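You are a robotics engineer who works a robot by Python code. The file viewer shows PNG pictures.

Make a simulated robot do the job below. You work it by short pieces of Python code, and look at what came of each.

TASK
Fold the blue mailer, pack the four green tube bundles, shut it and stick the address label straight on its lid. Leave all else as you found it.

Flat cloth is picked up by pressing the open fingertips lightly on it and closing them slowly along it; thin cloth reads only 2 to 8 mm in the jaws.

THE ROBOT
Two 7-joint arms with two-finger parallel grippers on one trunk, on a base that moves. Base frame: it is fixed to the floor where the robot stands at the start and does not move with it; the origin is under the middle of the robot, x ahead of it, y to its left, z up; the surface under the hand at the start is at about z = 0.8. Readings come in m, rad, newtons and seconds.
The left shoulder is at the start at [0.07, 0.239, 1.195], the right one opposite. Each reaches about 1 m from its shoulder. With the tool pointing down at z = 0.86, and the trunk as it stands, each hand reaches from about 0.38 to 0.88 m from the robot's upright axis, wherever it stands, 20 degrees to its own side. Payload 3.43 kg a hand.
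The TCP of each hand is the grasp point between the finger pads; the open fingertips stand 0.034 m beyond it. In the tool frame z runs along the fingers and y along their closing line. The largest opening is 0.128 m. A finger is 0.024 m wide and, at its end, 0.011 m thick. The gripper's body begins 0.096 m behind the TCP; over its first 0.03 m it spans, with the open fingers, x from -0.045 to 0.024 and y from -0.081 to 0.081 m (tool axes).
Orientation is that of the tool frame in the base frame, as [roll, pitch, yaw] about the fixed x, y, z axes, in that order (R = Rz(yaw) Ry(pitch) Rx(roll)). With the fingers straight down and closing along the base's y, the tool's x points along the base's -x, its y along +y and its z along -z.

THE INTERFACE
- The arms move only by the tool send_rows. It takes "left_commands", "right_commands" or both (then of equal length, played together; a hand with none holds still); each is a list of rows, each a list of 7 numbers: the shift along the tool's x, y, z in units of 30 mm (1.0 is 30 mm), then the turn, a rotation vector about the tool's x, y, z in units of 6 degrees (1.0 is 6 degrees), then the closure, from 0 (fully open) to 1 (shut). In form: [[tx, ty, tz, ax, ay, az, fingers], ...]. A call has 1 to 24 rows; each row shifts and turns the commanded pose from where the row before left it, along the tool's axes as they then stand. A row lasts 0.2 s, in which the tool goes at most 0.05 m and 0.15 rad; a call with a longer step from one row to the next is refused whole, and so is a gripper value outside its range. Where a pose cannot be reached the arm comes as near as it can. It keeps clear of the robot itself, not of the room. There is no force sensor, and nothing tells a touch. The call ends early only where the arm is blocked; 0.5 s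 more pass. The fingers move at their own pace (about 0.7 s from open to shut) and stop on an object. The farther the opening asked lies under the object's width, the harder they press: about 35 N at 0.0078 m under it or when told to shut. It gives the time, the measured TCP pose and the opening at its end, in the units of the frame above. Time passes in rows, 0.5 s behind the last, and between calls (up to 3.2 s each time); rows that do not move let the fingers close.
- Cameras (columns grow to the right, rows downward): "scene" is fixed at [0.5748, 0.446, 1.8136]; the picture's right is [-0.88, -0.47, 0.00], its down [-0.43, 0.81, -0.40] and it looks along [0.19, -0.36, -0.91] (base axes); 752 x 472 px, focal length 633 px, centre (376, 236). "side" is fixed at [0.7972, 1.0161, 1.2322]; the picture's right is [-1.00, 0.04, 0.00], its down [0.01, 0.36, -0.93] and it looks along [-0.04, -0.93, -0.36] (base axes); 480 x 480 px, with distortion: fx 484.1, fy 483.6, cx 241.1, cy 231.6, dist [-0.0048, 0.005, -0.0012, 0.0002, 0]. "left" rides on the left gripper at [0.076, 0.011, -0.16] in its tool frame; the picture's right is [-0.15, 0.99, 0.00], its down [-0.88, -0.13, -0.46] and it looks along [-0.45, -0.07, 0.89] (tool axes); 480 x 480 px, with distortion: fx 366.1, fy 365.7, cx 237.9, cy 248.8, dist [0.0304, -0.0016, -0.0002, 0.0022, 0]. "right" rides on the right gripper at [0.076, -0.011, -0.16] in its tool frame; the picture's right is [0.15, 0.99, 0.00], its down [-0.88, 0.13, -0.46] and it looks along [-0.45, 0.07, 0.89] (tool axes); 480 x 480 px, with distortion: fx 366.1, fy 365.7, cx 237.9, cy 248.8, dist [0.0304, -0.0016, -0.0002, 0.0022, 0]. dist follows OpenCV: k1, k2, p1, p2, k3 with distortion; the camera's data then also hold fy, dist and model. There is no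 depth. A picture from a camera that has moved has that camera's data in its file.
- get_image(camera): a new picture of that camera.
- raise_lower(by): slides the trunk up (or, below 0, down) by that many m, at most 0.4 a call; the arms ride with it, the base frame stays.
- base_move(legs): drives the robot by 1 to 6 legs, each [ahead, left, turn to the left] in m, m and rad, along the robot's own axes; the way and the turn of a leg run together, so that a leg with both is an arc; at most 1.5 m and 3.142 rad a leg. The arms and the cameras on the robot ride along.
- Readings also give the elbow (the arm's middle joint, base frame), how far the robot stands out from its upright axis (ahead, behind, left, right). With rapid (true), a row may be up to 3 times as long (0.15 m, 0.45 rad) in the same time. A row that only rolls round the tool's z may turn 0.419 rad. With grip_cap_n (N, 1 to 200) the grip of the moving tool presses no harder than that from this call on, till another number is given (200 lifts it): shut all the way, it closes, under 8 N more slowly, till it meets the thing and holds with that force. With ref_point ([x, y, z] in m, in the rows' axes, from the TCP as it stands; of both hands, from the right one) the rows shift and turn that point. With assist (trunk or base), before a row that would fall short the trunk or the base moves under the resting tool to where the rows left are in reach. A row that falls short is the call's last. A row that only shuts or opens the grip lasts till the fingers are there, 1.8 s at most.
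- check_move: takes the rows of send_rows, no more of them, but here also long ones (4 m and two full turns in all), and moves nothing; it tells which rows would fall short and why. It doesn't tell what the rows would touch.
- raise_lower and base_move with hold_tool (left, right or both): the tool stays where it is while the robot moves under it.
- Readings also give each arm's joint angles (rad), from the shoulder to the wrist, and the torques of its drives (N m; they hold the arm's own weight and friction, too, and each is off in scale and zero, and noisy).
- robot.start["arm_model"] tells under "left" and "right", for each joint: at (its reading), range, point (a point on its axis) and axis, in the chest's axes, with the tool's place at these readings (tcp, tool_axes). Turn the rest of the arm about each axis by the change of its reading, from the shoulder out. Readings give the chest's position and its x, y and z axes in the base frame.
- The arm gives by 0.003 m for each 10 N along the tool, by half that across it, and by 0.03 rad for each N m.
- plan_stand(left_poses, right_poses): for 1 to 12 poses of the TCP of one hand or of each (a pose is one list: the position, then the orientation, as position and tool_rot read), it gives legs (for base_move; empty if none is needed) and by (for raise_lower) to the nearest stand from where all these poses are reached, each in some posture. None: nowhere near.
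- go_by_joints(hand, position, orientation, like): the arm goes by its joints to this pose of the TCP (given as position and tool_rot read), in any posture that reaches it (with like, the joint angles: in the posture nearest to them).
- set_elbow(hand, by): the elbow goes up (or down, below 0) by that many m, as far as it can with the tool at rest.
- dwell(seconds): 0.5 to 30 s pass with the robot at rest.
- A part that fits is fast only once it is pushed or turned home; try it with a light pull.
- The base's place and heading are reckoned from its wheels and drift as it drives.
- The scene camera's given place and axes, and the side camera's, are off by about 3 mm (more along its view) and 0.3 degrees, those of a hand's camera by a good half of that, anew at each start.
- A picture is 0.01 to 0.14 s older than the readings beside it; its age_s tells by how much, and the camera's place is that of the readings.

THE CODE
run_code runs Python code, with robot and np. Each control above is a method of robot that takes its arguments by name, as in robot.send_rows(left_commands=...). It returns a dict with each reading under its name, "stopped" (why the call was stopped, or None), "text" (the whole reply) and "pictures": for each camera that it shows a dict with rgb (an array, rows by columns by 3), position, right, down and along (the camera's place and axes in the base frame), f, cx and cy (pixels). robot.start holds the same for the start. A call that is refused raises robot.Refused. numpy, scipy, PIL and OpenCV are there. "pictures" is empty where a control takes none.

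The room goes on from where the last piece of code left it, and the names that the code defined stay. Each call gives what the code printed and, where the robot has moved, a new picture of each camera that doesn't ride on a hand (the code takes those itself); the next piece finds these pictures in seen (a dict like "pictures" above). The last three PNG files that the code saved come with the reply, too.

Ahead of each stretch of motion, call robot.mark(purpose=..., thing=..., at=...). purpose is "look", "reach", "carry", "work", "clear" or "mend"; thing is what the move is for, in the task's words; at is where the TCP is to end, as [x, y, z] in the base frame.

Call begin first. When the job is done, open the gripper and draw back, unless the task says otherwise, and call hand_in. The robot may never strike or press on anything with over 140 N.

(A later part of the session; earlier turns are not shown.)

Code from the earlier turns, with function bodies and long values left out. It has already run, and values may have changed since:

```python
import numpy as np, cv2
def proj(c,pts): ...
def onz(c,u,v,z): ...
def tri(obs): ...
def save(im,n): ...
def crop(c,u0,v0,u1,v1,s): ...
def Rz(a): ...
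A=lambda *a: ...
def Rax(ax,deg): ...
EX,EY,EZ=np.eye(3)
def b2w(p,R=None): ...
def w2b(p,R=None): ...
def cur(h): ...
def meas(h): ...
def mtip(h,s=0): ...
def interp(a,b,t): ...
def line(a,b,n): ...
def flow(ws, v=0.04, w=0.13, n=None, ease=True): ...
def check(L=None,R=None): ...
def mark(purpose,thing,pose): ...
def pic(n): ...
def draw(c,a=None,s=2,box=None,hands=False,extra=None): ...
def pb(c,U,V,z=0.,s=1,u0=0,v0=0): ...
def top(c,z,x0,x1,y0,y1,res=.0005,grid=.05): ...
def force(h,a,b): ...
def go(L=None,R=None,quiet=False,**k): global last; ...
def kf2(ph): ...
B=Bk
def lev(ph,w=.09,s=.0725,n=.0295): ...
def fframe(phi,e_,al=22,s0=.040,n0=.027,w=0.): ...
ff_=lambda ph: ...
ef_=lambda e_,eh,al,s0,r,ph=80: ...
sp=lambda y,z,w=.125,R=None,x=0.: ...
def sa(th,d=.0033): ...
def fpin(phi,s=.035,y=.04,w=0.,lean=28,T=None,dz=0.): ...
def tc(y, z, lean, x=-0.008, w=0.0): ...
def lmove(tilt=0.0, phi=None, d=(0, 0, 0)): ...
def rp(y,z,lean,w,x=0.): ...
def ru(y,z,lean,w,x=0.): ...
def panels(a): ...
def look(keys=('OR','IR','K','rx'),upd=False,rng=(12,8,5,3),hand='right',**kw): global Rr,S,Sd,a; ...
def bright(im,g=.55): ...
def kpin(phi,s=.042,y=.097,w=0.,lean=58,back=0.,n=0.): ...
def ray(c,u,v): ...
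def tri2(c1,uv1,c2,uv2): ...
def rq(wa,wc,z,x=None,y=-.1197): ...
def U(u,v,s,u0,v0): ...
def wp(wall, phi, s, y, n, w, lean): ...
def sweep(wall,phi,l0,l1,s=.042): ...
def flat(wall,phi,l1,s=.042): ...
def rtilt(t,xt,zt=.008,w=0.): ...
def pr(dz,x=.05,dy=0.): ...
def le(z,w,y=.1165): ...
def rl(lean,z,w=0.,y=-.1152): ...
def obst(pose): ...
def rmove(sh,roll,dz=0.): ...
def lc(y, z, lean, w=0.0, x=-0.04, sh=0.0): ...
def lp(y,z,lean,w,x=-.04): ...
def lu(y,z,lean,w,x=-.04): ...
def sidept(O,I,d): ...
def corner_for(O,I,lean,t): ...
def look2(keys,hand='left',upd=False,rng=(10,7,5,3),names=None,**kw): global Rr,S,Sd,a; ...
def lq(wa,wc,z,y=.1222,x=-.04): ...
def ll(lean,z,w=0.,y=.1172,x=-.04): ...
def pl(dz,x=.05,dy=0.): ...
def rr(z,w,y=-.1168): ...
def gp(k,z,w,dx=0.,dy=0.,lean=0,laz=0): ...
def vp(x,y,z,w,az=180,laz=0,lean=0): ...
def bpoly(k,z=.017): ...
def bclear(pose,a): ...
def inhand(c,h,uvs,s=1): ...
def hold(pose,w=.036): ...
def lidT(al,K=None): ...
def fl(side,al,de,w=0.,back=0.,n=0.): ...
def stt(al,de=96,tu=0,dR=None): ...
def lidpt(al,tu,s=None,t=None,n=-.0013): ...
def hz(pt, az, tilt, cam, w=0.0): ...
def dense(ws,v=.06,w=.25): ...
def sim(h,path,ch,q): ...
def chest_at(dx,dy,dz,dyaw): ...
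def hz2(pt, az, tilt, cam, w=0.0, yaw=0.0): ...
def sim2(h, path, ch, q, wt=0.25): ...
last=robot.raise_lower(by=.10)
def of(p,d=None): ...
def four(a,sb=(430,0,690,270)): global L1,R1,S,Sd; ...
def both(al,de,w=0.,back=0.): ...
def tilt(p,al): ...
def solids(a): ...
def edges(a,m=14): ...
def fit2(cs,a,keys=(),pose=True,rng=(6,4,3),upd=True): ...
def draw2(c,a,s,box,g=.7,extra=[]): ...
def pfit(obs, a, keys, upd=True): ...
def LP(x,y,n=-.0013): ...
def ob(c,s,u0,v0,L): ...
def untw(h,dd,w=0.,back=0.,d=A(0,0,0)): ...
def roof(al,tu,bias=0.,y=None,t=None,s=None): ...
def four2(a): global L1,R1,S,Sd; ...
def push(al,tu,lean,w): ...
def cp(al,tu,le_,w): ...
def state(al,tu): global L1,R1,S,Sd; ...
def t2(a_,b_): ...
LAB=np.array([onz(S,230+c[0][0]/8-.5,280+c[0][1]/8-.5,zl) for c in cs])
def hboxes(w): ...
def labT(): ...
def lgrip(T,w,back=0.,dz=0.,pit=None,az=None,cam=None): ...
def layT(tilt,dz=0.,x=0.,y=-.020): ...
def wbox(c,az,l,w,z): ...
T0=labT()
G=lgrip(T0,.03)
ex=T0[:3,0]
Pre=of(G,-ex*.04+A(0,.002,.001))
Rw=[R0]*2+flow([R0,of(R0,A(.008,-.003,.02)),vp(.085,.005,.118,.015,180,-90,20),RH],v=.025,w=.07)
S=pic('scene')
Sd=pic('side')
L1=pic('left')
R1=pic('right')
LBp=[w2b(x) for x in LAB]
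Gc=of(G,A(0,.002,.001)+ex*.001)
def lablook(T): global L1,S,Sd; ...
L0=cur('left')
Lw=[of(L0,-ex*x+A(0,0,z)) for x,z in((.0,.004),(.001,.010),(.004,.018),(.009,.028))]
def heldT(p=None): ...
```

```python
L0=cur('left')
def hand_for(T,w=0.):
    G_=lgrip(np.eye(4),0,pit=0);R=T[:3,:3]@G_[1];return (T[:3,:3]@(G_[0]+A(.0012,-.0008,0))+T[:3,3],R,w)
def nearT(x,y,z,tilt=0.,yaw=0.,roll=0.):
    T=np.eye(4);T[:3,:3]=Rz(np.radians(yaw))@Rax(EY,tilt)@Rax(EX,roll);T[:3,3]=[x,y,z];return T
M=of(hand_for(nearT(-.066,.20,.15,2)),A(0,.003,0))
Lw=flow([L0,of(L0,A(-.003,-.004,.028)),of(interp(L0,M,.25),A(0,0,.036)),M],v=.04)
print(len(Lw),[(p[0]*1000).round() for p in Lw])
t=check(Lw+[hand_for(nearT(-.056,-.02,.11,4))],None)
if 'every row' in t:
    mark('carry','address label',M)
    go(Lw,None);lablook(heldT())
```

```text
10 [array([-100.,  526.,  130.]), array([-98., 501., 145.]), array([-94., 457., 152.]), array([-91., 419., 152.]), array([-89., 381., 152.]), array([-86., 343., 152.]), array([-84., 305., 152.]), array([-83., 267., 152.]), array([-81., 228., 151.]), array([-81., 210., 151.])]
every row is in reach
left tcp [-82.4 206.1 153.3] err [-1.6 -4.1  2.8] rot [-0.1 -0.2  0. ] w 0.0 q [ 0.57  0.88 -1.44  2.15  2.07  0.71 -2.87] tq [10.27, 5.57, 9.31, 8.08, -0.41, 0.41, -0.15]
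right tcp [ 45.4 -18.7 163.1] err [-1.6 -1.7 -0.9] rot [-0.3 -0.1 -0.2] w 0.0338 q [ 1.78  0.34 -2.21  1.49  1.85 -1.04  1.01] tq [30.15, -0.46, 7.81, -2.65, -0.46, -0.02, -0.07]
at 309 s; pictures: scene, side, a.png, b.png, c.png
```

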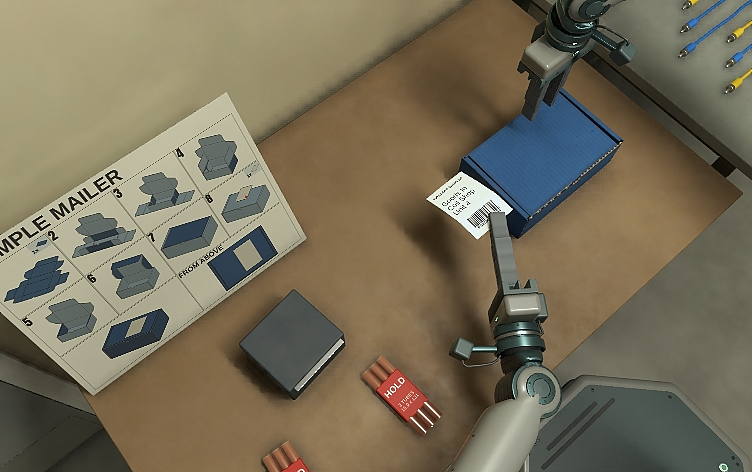

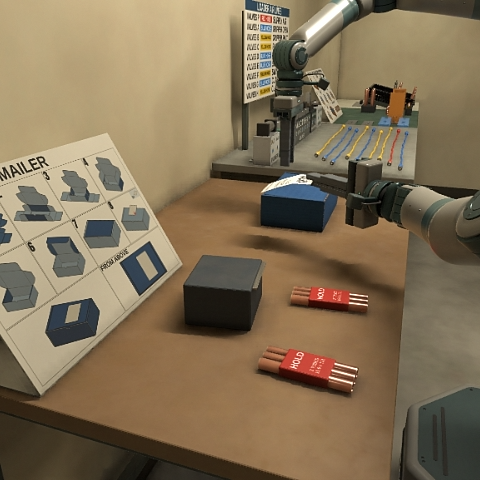

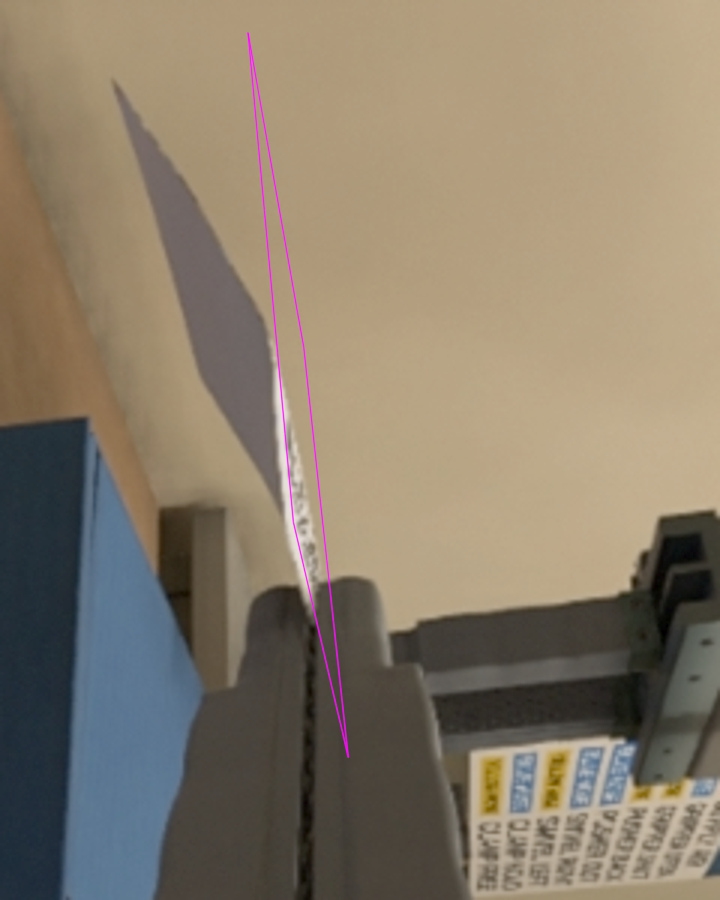

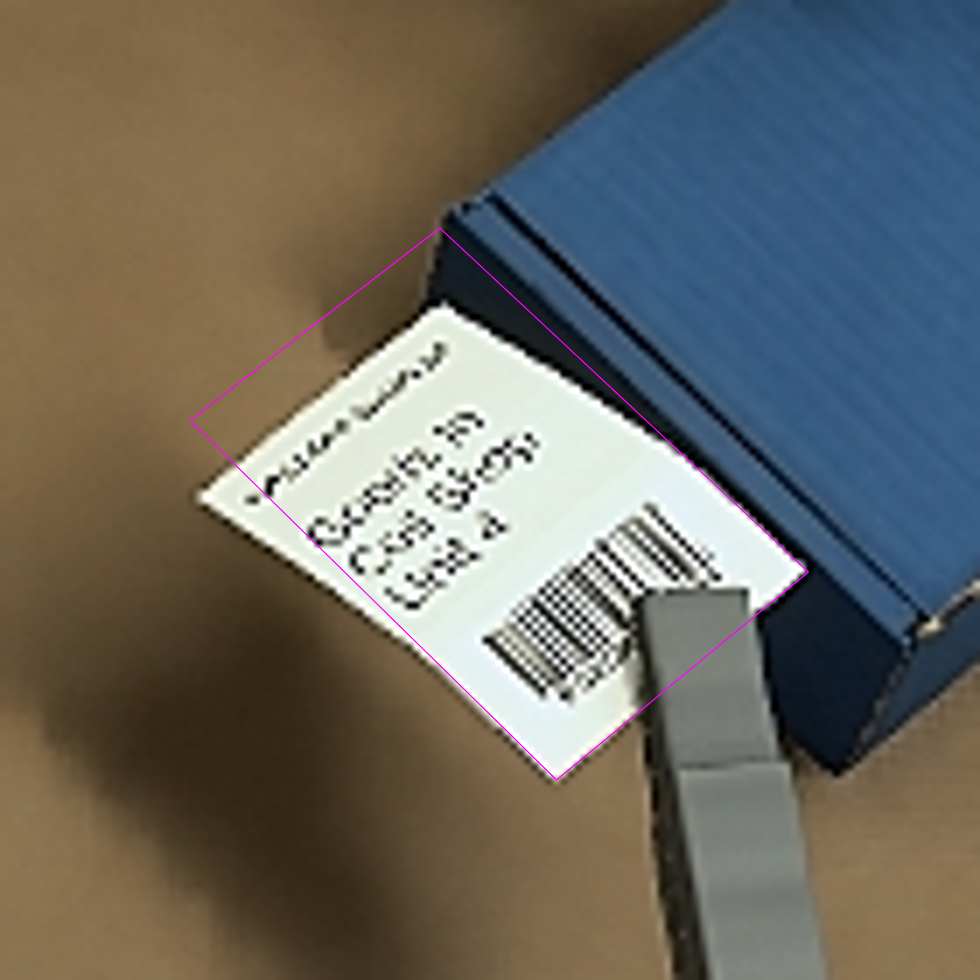

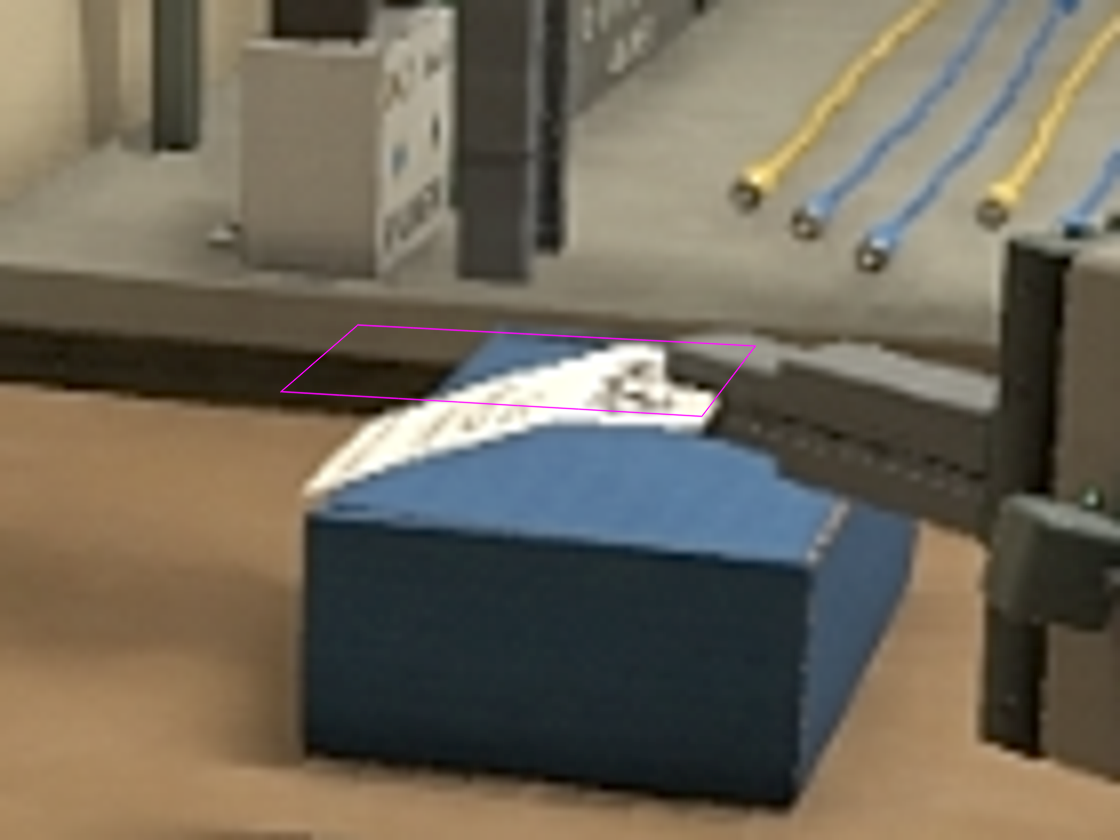

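```python
Th=heldT();P=[(Th@A(x,y,0,1))[:3] for x,y in((0,.038),(0,-.038),(.1155,-.038),(.1155,.038))]
uv=proj(S,np.array([b2w(p) for p in P])).mean(0).astype(int);ud=proj(Sd,np.array([b2w(p) for p in P])).mean(0).astype(int)
so=lambda U,V:(S,uv[0]-70+U/7-.5,uv[1]-70+V/7-.5);do=lambda U,V:(Sd,ud[0]-65+U/8-.5,ud[1]-45+V/8-.5);lo=lambda U,V:(L1,130+U/3-.5,V/3-.5)
Ti=np.linalg.inv(Th)
for nm,o in(('nearL',[so(556,781),do(703,431)]),('farL',[so(197,495),do(303,497),lo(112,78)]),('farR',[so(442,302),lo(201,378)]),('hingeL',[so(415,650),do(560,422)])):
    p,e=tri(o);print(nm,((Ti@np.r_[w2b(p),1])[:3]*1000).round(1),np.round(e,1).ravel())
save(draw2(S,stt(-1.5,89,90),6,(450,80,640,250)),'a.png');R1=pic('right');save(draw2(R1,stt(-1.5,89,90),2,(0,0,480,300)),'b.png');save(draw2(Sd,stt(-1.5,89,90),10,(250,165,350,240)),'c.png')
```

```text
nearL [ 0.4 36.4 -4.3] [ 0.3  0.2 -0.2 -0. ]
farL [110.1  38.  -27.8] [ 0.3  0.2 -0.2 -0.7 -2.7 -0.5]
farR [110.8 -38.1 -26.4] [ 0. -0.  0. -0.]
hingeL [40.5 37.9 -3.5] [ 1.2  1.1 -1.1 -0.3]
at 309 s; pictures: a.png, b.png, c.png
```

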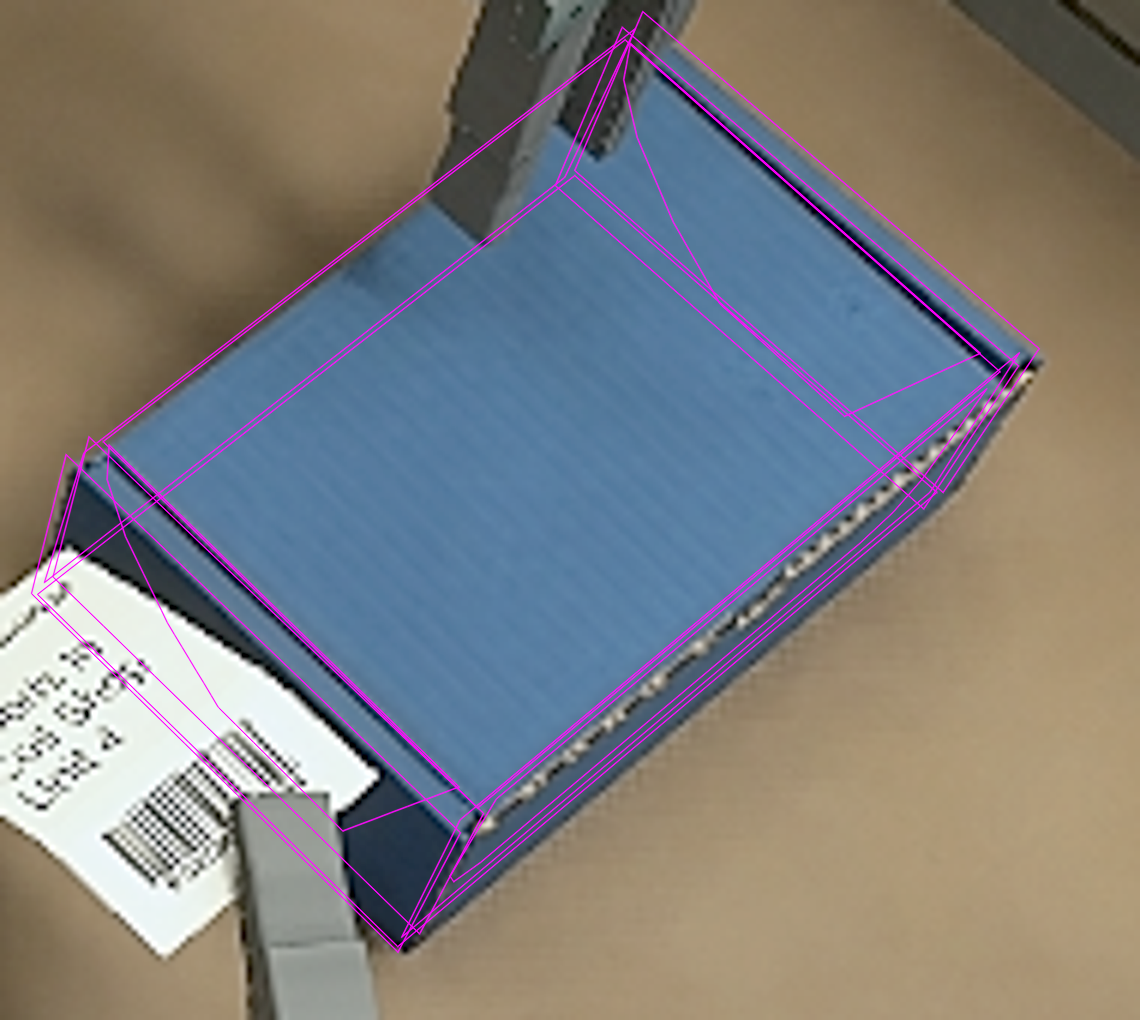

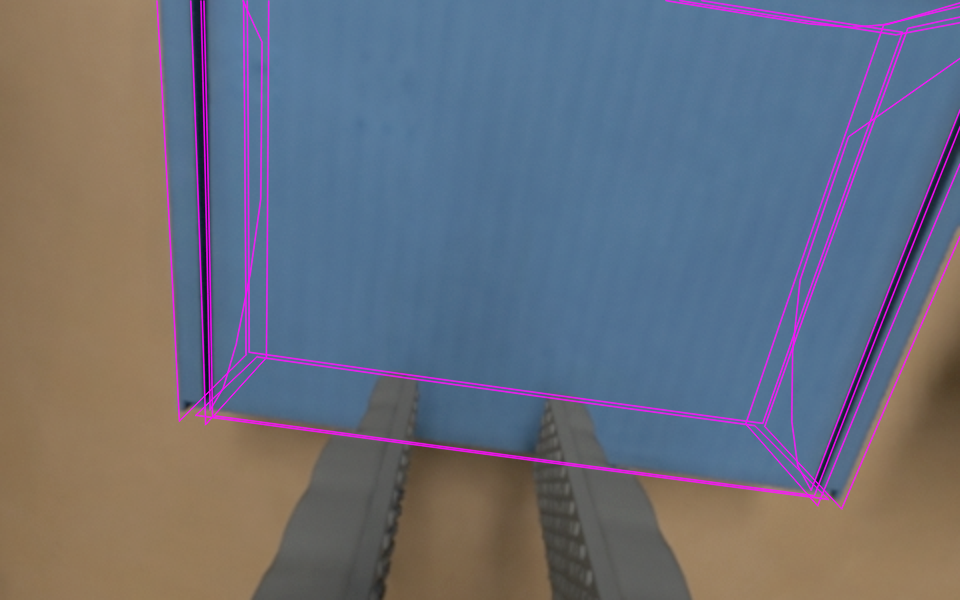

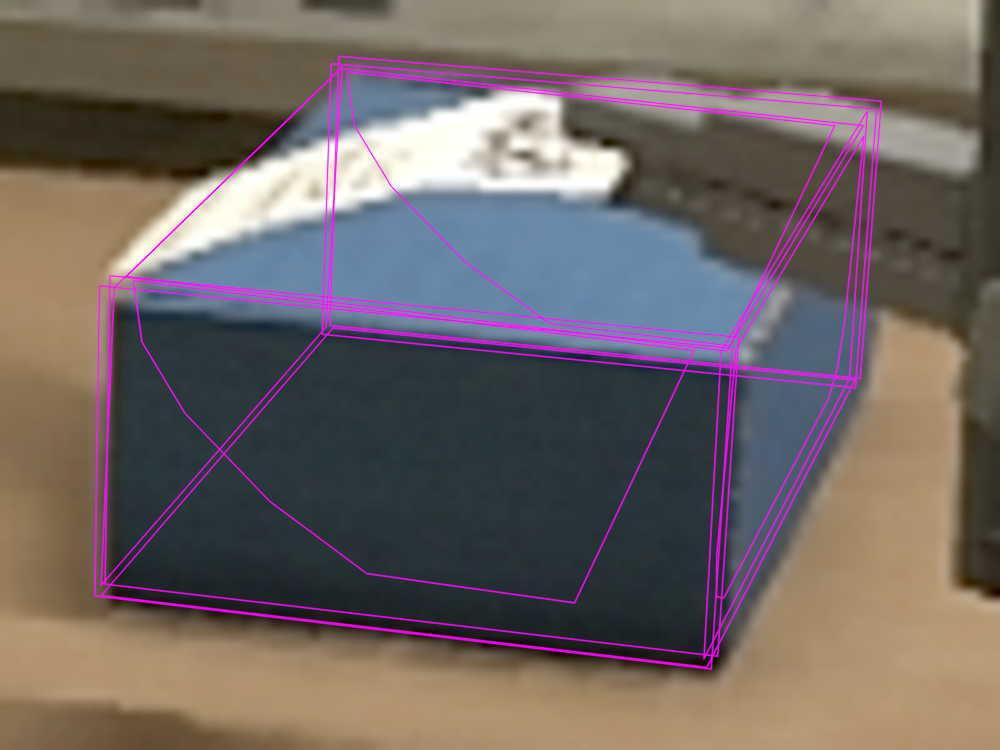

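```python
import inspect, linecache
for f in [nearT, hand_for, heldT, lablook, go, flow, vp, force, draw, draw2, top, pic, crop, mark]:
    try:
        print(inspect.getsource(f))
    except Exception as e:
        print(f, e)
print(B)
print(meas('left'), meas('right'))
```

```text
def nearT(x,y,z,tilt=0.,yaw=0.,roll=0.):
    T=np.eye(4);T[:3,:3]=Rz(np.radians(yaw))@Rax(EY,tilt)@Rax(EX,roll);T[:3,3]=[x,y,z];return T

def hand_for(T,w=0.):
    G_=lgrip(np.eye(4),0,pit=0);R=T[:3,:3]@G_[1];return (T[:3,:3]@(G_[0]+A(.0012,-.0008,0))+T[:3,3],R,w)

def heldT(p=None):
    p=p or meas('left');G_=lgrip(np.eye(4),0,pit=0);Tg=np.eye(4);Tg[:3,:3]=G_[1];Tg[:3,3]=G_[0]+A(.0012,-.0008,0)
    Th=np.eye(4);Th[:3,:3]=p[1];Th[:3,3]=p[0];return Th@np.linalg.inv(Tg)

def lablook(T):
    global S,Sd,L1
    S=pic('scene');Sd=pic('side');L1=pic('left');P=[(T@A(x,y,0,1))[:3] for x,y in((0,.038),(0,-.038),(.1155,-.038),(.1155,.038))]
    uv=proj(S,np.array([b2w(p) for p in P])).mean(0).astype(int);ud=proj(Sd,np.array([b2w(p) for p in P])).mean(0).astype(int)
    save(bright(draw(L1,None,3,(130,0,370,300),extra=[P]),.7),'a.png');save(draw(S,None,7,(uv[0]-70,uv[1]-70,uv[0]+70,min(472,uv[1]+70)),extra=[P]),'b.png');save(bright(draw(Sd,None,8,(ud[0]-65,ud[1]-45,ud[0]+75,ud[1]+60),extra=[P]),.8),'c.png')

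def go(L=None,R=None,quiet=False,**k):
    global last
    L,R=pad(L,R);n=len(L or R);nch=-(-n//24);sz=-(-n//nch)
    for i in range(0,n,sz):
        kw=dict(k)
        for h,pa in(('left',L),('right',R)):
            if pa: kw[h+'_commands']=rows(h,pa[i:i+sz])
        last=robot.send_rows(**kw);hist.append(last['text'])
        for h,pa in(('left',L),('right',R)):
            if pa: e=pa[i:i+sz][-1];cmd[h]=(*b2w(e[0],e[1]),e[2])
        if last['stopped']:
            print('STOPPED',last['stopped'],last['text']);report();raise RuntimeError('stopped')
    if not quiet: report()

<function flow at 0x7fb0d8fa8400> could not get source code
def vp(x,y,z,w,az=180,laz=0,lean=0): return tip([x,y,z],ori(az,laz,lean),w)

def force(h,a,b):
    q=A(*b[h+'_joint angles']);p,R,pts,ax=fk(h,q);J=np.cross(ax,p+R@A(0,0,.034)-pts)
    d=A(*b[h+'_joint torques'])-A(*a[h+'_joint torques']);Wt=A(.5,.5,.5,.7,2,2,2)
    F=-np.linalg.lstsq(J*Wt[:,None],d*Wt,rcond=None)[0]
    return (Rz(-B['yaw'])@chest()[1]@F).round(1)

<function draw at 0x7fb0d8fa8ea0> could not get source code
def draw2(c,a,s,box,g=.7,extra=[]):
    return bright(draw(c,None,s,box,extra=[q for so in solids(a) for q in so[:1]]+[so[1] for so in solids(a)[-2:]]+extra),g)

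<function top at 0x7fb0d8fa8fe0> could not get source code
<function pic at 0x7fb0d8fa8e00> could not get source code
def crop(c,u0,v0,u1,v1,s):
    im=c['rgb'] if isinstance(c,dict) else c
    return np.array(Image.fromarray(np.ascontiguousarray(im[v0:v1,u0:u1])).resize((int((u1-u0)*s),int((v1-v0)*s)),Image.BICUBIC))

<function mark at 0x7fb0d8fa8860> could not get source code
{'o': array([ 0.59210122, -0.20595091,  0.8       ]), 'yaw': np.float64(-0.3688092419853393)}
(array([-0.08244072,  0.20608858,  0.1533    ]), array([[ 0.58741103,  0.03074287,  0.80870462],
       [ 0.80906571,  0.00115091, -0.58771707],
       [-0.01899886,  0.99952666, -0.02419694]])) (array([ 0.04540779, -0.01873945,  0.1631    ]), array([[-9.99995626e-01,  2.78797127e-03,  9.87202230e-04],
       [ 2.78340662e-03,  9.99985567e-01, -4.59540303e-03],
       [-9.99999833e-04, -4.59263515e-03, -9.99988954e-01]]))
at 309 s; pictures: none, as the robot has not moved
```

```python
B['o']=b2w(A(-.003,0,0))
print(cur('left'),cur('right'))
T=heldT();print(T.round(4))
S=pic('scene');Sd=pic('side');L1=pic('left');R1=pic('right')
save(S['rgb'],'a.png');save(bright(R1['rgb'],.7),'b.png');save(draw2(S,stt(-1.5,89,90),5,(450,80,640,250)),'c.png')
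```

```text
(array([-0.07779756,  0.2101847 ,  0.15051674]), array([[ 5.87427189e-01,  3.48994967e-02,  8.08524163e-01],
       [ 8.09016994e-01,  9.84471358e-19, -5.87785252e-01],
       [-2.05134095e-02,  9.99390827e-01, -2.82342859e-02]]), 0.0) (array([ 0.05 , -0.017,  0.164]), array([[-1.00000000e+00,  1.25999648e-16, -8.31409677e-34],
       [ 8.85795157e-17,  1.00000000e+00, -5.55111512e-17],
       [-7.16351316e-33, -5.55111512e-17, -1.00000000e+00]]), 0.034)
[[ 9.995e-01 -1.000e-04  3.070e-02 -6.460e-02]
 [ 1.000e-04  1.000e+00  1.200e-03  1.989e-01]
 [-3.070e-02 -1.100e-03  9.995e-01  1.529e-01]
 [ 0.000e+00  0.000e+00  0.000e+00  1.000e+00]]
at 309 s; pictures: a.png, b.png, c.png
```

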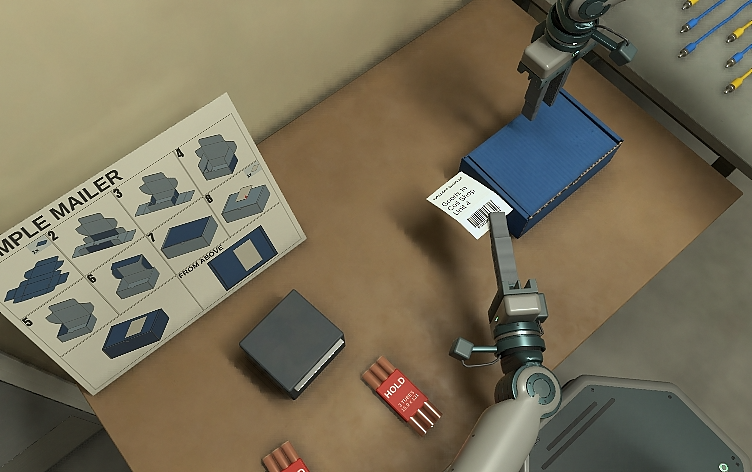

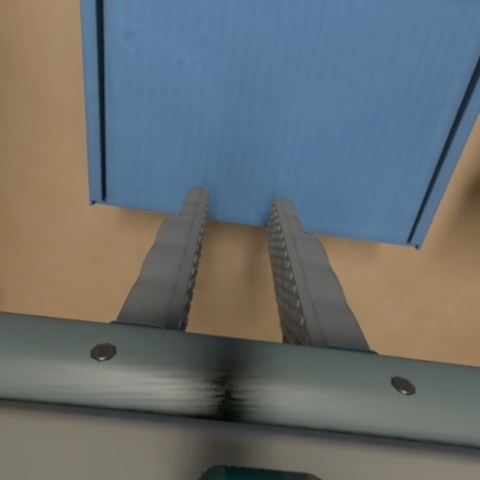

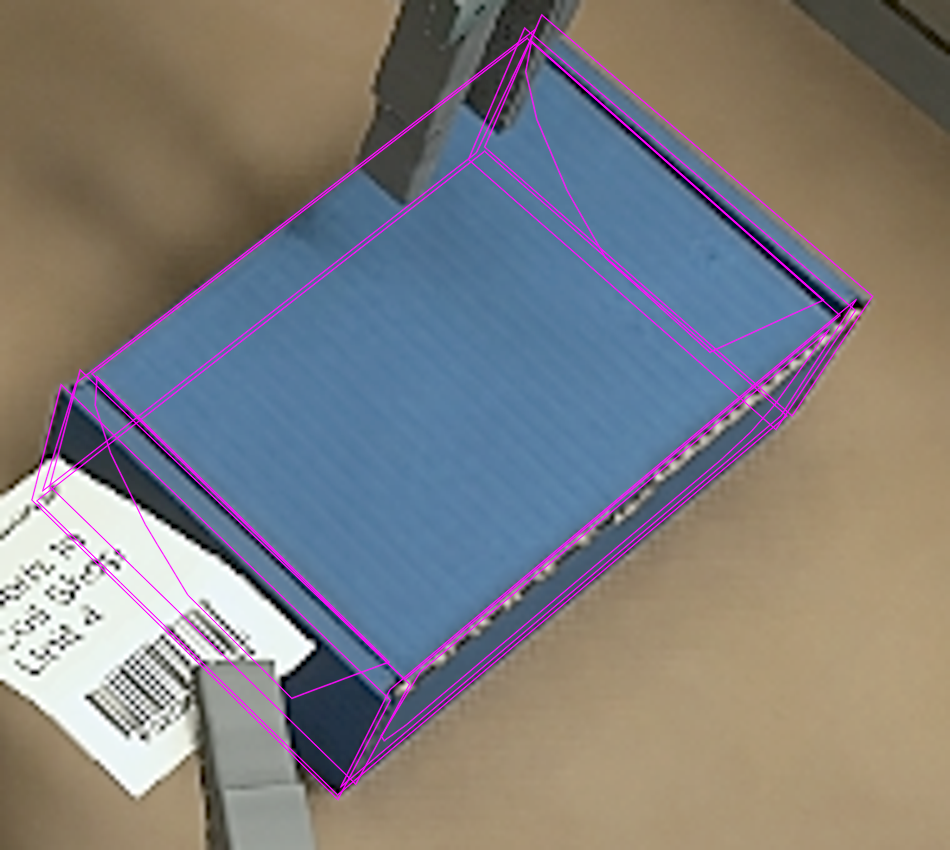

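```python
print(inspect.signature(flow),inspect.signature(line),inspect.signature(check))
offL=A(.0016,.004,-.0025)
H1=of(hand_for(nearT(-.053,-.020,.124,4)),offL)
H2=of(hand_for(nearT(-.053,-.020,.104,8)),offL)
Lp=flow([cur('left'),H1],.10,.4)
print(len(Lp),check(Lp,None))
print(check(Lp+line(H1,H2,4),None))
print(H1,H2)
```

```text
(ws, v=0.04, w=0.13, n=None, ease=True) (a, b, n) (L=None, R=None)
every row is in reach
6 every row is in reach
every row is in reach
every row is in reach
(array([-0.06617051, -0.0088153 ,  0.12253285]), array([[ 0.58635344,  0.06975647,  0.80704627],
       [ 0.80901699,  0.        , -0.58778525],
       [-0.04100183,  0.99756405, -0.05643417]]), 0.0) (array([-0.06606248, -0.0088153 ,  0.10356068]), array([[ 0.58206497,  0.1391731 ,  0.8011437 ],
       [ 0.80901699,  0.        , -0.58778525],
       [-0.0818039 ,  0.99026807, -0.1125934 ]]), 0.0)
at 309 s; pictures: scene, side
```

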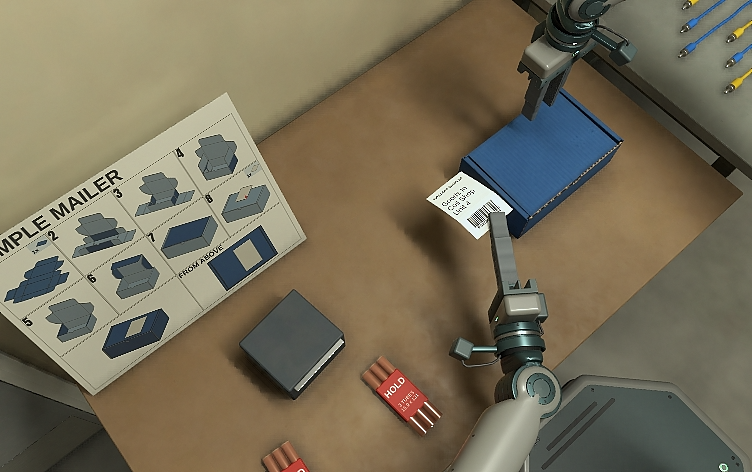

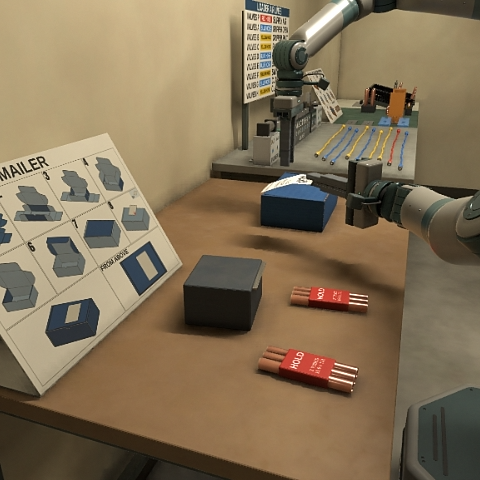

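```python
Lp=flow([cur('left'),H1],.022,.1)
print(len(Lp),check(Lp,None))
mark('carry','address label',H1)
go(Lp,None)
T=heldT();print(T.round(4))
def labchain(T):
    P=[(T@A(x,y,z,1))[:3] for x,y,z in((0,.038,-.003),(0,-.038,-.003),(.0405,-.038,-.0035),(.1105,-.038,-.027),(.1105,.038,-.027),(.0405,.038,-.0035))]
    return P
tgt=[A(-.058,.018,.0775),A(-.058,-.058,.0775),A(.058,-.058,.080),A(.058,.018,.080)]
S=pic('scene');Sd=pic('side');L1=pic('left');R1=pic('right')
save(draw(S,None,5,(450,80,640,250),extra=[labchain(T),tgt]),'a.png')
save(bright(draw(R1,None,2,(0,0,480,300),extra=[labchain(T),tgt]),.8),'b.png')
save(bright(draw(L1,None,2,(0,0,480,400),extra=[labchain(T),tgt]),.8),'c.png')
```

```text
every row is in reach
12 every row is in reach
left tcp [-68.1 -11.8 125.5] err [-2. -3.  3.] rot [-0.2  0.2 -0.1] w 0.0 q [ 0.91  0.32 -1.88  1.9   2.33  1.15 -2.89] tq [13.8, -0.83, 10.62, 6.42, -0.98, 0.42, -0.08]
right tcp [ 48.9 -20.3 163.3] err [-1.1 -3.3 -0.7] rot [-0.3 -0.1 -0.2] w 0.0338 q [ 1.78  0.34 -2.21  1.5   1.85 -1.04  1.01] tq [30.44, -1.39, 7.51, -2.0, -0.37, -0.03, -0.09]
[[ 0.9973  0.0019  0.074  -0.0534]
 [-0.0021  1.      0.0029 -0.019 ]
 [-0.074  -0.003   0.9973  0.1244]
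 [ 0.      0.      0.      1.    ]]
at 313 s; pictures: scene, side, a.png, b.png, c.png
```

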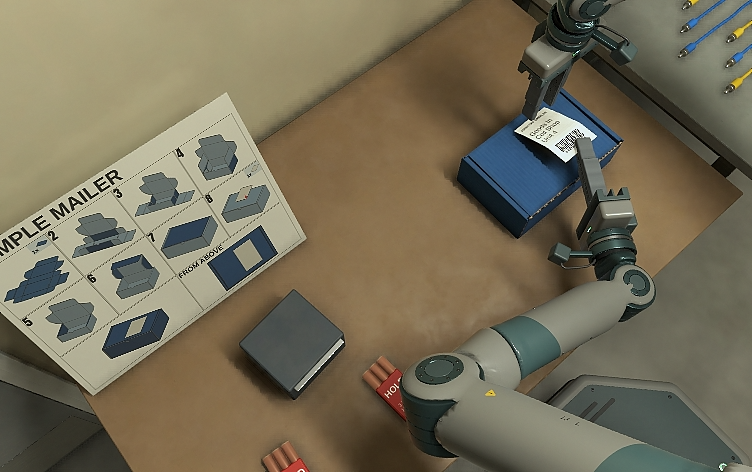

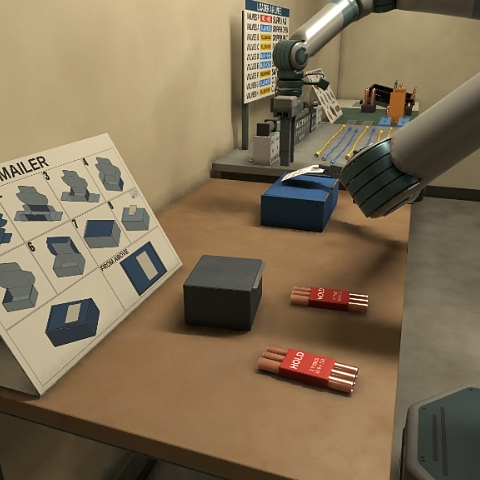

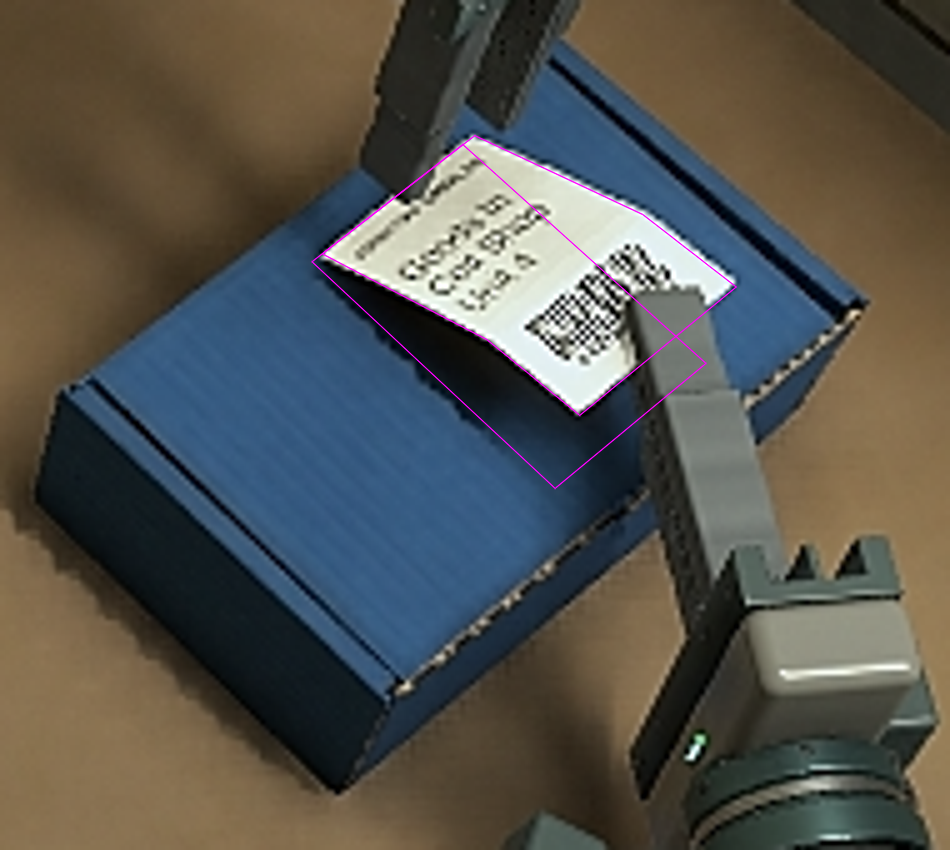

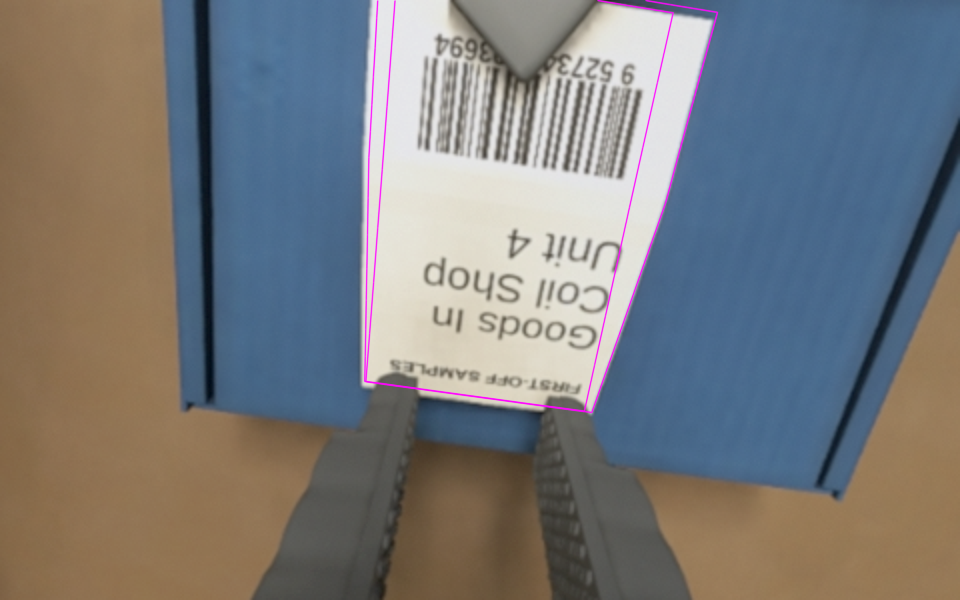

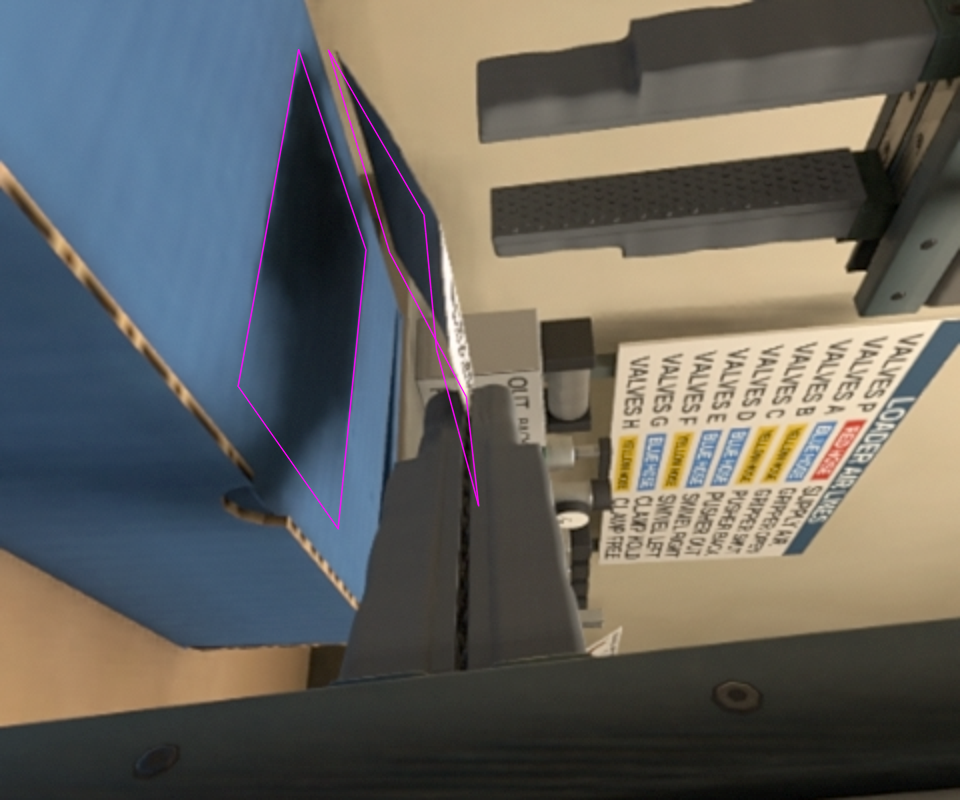

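```python
print(last['left_elbow'], last['right_elbow'])
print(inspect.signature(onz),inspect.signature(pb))
def bz(c,u,v,z): return w2b(onz(c,u,v,z+.8))
try:
    for nm,(u,v,z) in dict(bl=(186/2,407/2,.079),br=(842/2,492/2,.079),ll=(362/2,385/2,.091),lr=(592/2,413/2,.091),fl=(165/2,0,.079),nr=(714/2,15/2,.123)).items():
        print(nm,np.round(pb(R1,u,v,z),4))
except Exception as e: print(e)
save(top(R1,.080,-.09,.09,-.13,.13,.0003),'a.png')
```

```text
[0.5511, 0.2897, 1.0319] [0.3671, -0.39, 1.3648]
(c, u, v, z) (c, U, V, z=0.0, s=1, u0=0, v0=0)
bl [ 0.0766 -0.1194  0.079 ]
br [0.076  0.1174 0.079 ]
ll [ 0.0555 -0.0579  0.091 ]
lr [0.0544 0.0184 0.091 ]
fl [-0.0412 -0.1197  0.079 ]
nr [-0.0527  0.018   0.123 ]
at 313 s; pictures: a.png
```

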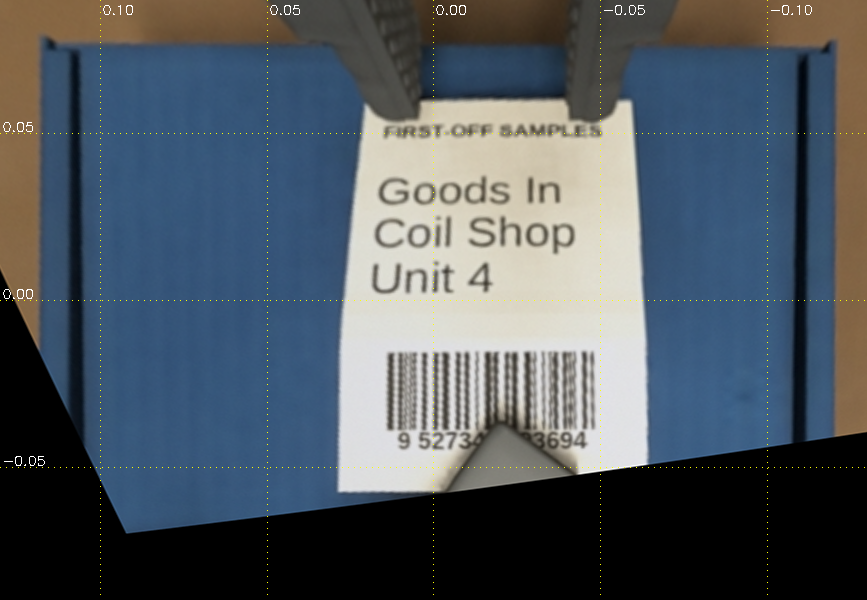

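```python
offL=A(.002,.003,-.003)
Ha=of(hand_for(nearT(-.0530,-.0195,.115,4)),offL)
Hb=of(hand_for(nearT(-.0560,-.0195,.102,4)),offL)
Lp=line(cur('left'),Ha,2)+line(Ha,Hb,3)
Ra=vp(.041,-.017,.094,.034)
Rp=line(cur('right'),Ra,5)
mark('carry','address label',Hb)
check(Lp,Rp)
go(Lp,Rp);b0=last
T=heldT();print(T.round(4))
S=pic('scene');Sd=pic('side');L1=pic('left');R1=pic('right')
save(draw(S,None,5,(450,80,640,250),extra=[tgt]),'a.png')
save(top(R1,.080,-.09,.09,-.13,.13,.0003),'b.png')
save(bright(draw(L1,None,2,(0,0,480,400),extra=[tgt]),.8),'c.png')
```

```text
every row is in reach
left tcp [-69.7 -11.2 102.1] err [-1.  -1.9  2.1] rot [-0.2  0.2 -0.1] w 0.0 q [ 0.88  0.31 -1.89  1.85  2.28  1.13 -2.85] tq [14.26, -1.02, 10.77, 6.68, -0.89, 0.43, -0.07]
right tcp [ 41.1 -20.8 127.5] err [ 0.1 -3.8 -0.5] rot [-0.3 -0.1 -0.2] w 0.0338 q [ 1.7   0.35 -2.17  1.5   1.75 -1.04  1.05] tq [29.17, -0.88, 8.26, -1.49, -0.37, 0.0, -0.1]
[[ 0.9973  0.0019  0.074  -0.055 ]
 [-0.0021  1.      0.0029 -0.0184]
 [-0.074  -0.003   0.9973  0.101 ]
 [ 0.      0.      0.      1.    ]]
at 315 s; pictures: scene, side, a.png, b.png, c.png
```

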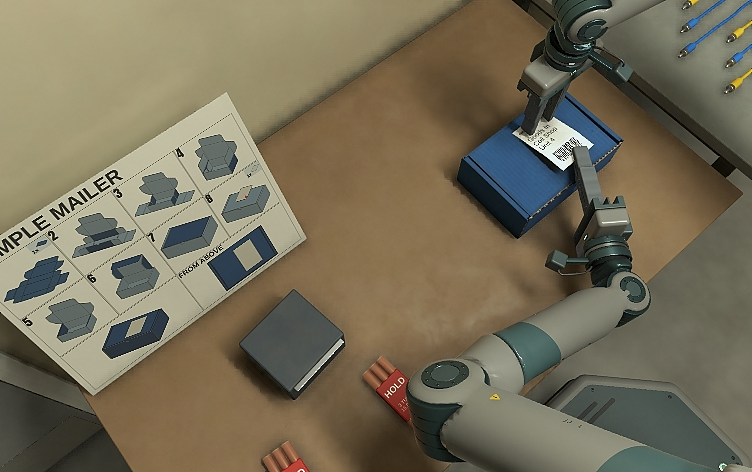

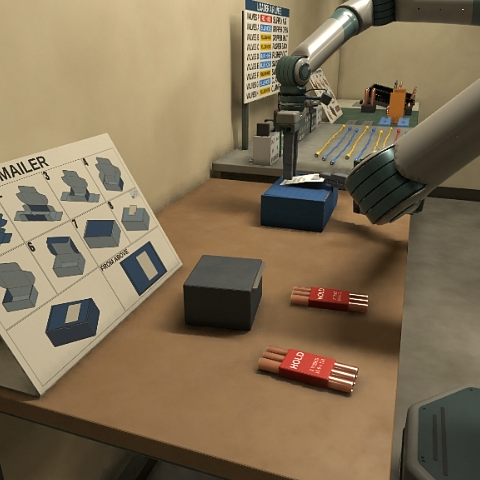

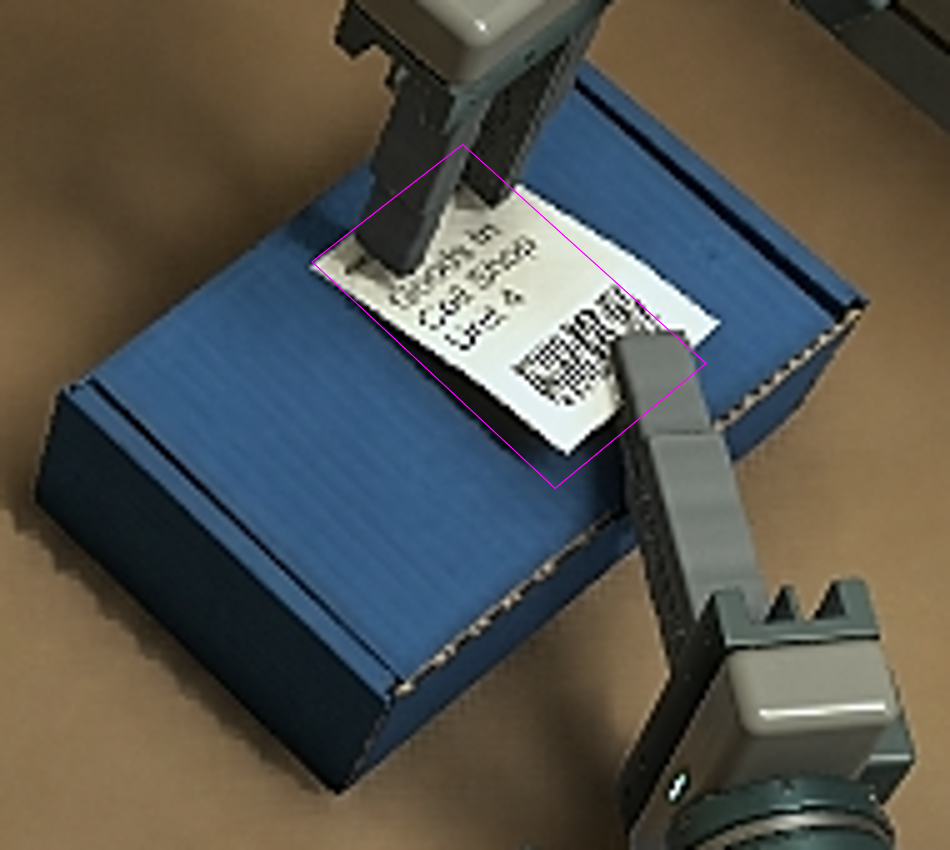

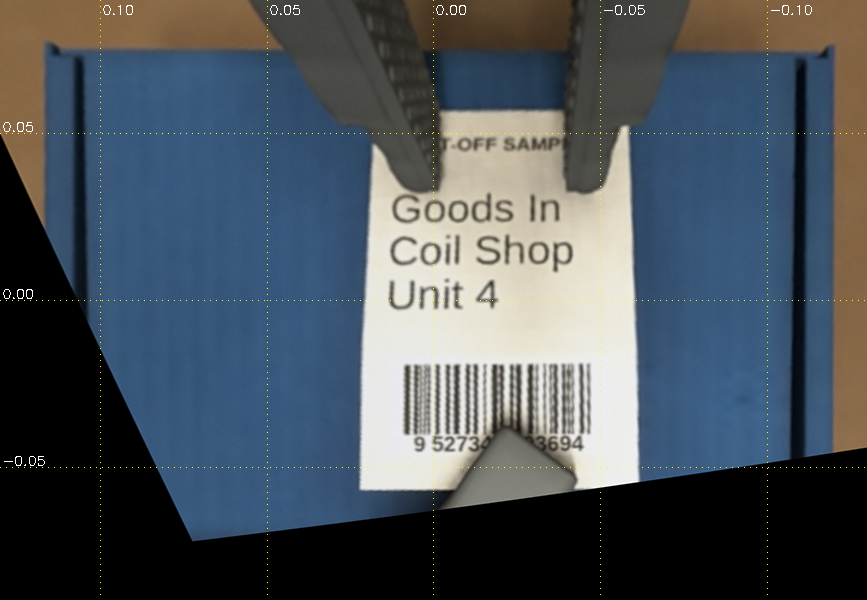

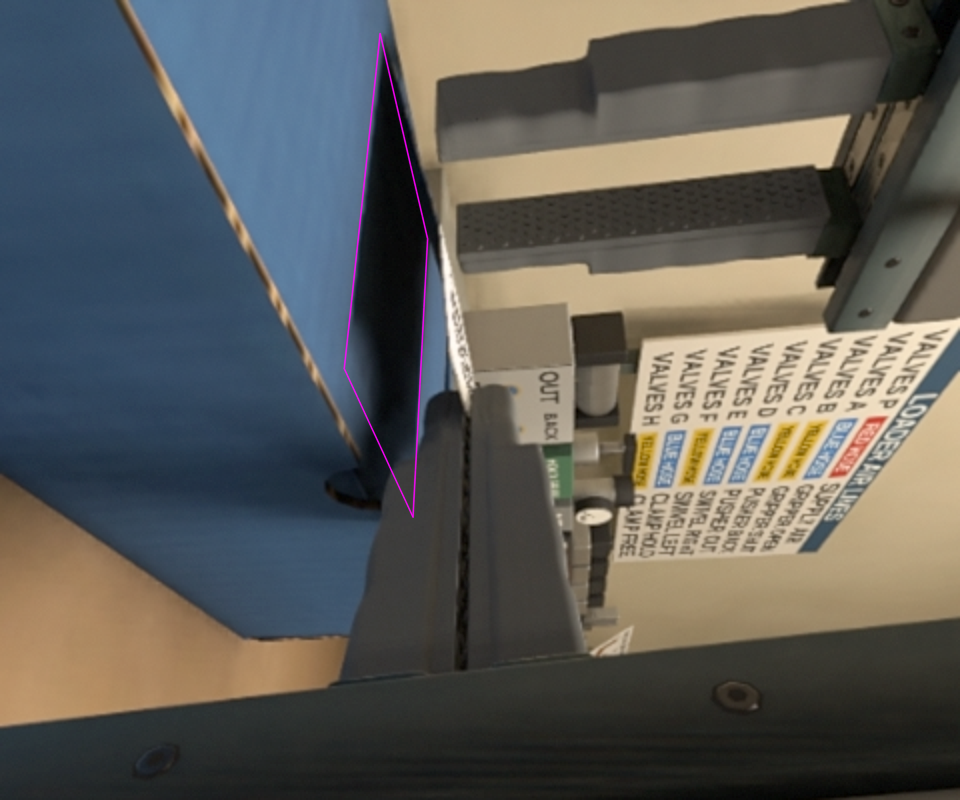

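```python
Rb=vp(.041,-.017,.0755,.034)
Rm=vp(.041,-.017,.083,.034)
mark('work','address label',Rb)
go(None,line(cur('right'),Rm,2)+line(Rm,Rb,3))
print(force('right',b0,last),force('left',b0,last))
S=pic('scene');Sd=pic('side');L1=pic('left');R1=pic('right')
save(draw(S,None,5,(450,80,640,250),extra=[tgt]),'a.png')
save(top(R1,.080,-.09,.09,-.13,.13,.0003),'b.png')
save(bright(draw(L1,None,2,(0,0,480,400),extra=[tgt]),.8),'c.png')
```

```text
left tcp [-69.4 -11.2 102.1] err [-0.7 -1.9  2.1] rot [-0.2  0.4 -0.1] w 0.0 q [ 0.88  0.31 -1.89  1.84  2.28  1.13 -2.85] tq [14.16, -2.45, 10.33, 7.7, -1.2, 0.15, -0.1]
right tcp [ 40.4 -20.  114.6] err [-0.6 -3.   5.1] rot [-0.1 -0.2  0. ] w 0.0338 q [ 1.68  0.35 -2.17  1.49  1.73 -1.03  1.06] tq [23.3, -0.53, 4.9, -2.14, -0.75, 0.49, -0.17]
[-2.8 -0.4 12. ] [ 1.8  0.6 -1. ]
at 316 s; pictures: scene, side, a.png, b.png, c.png
```

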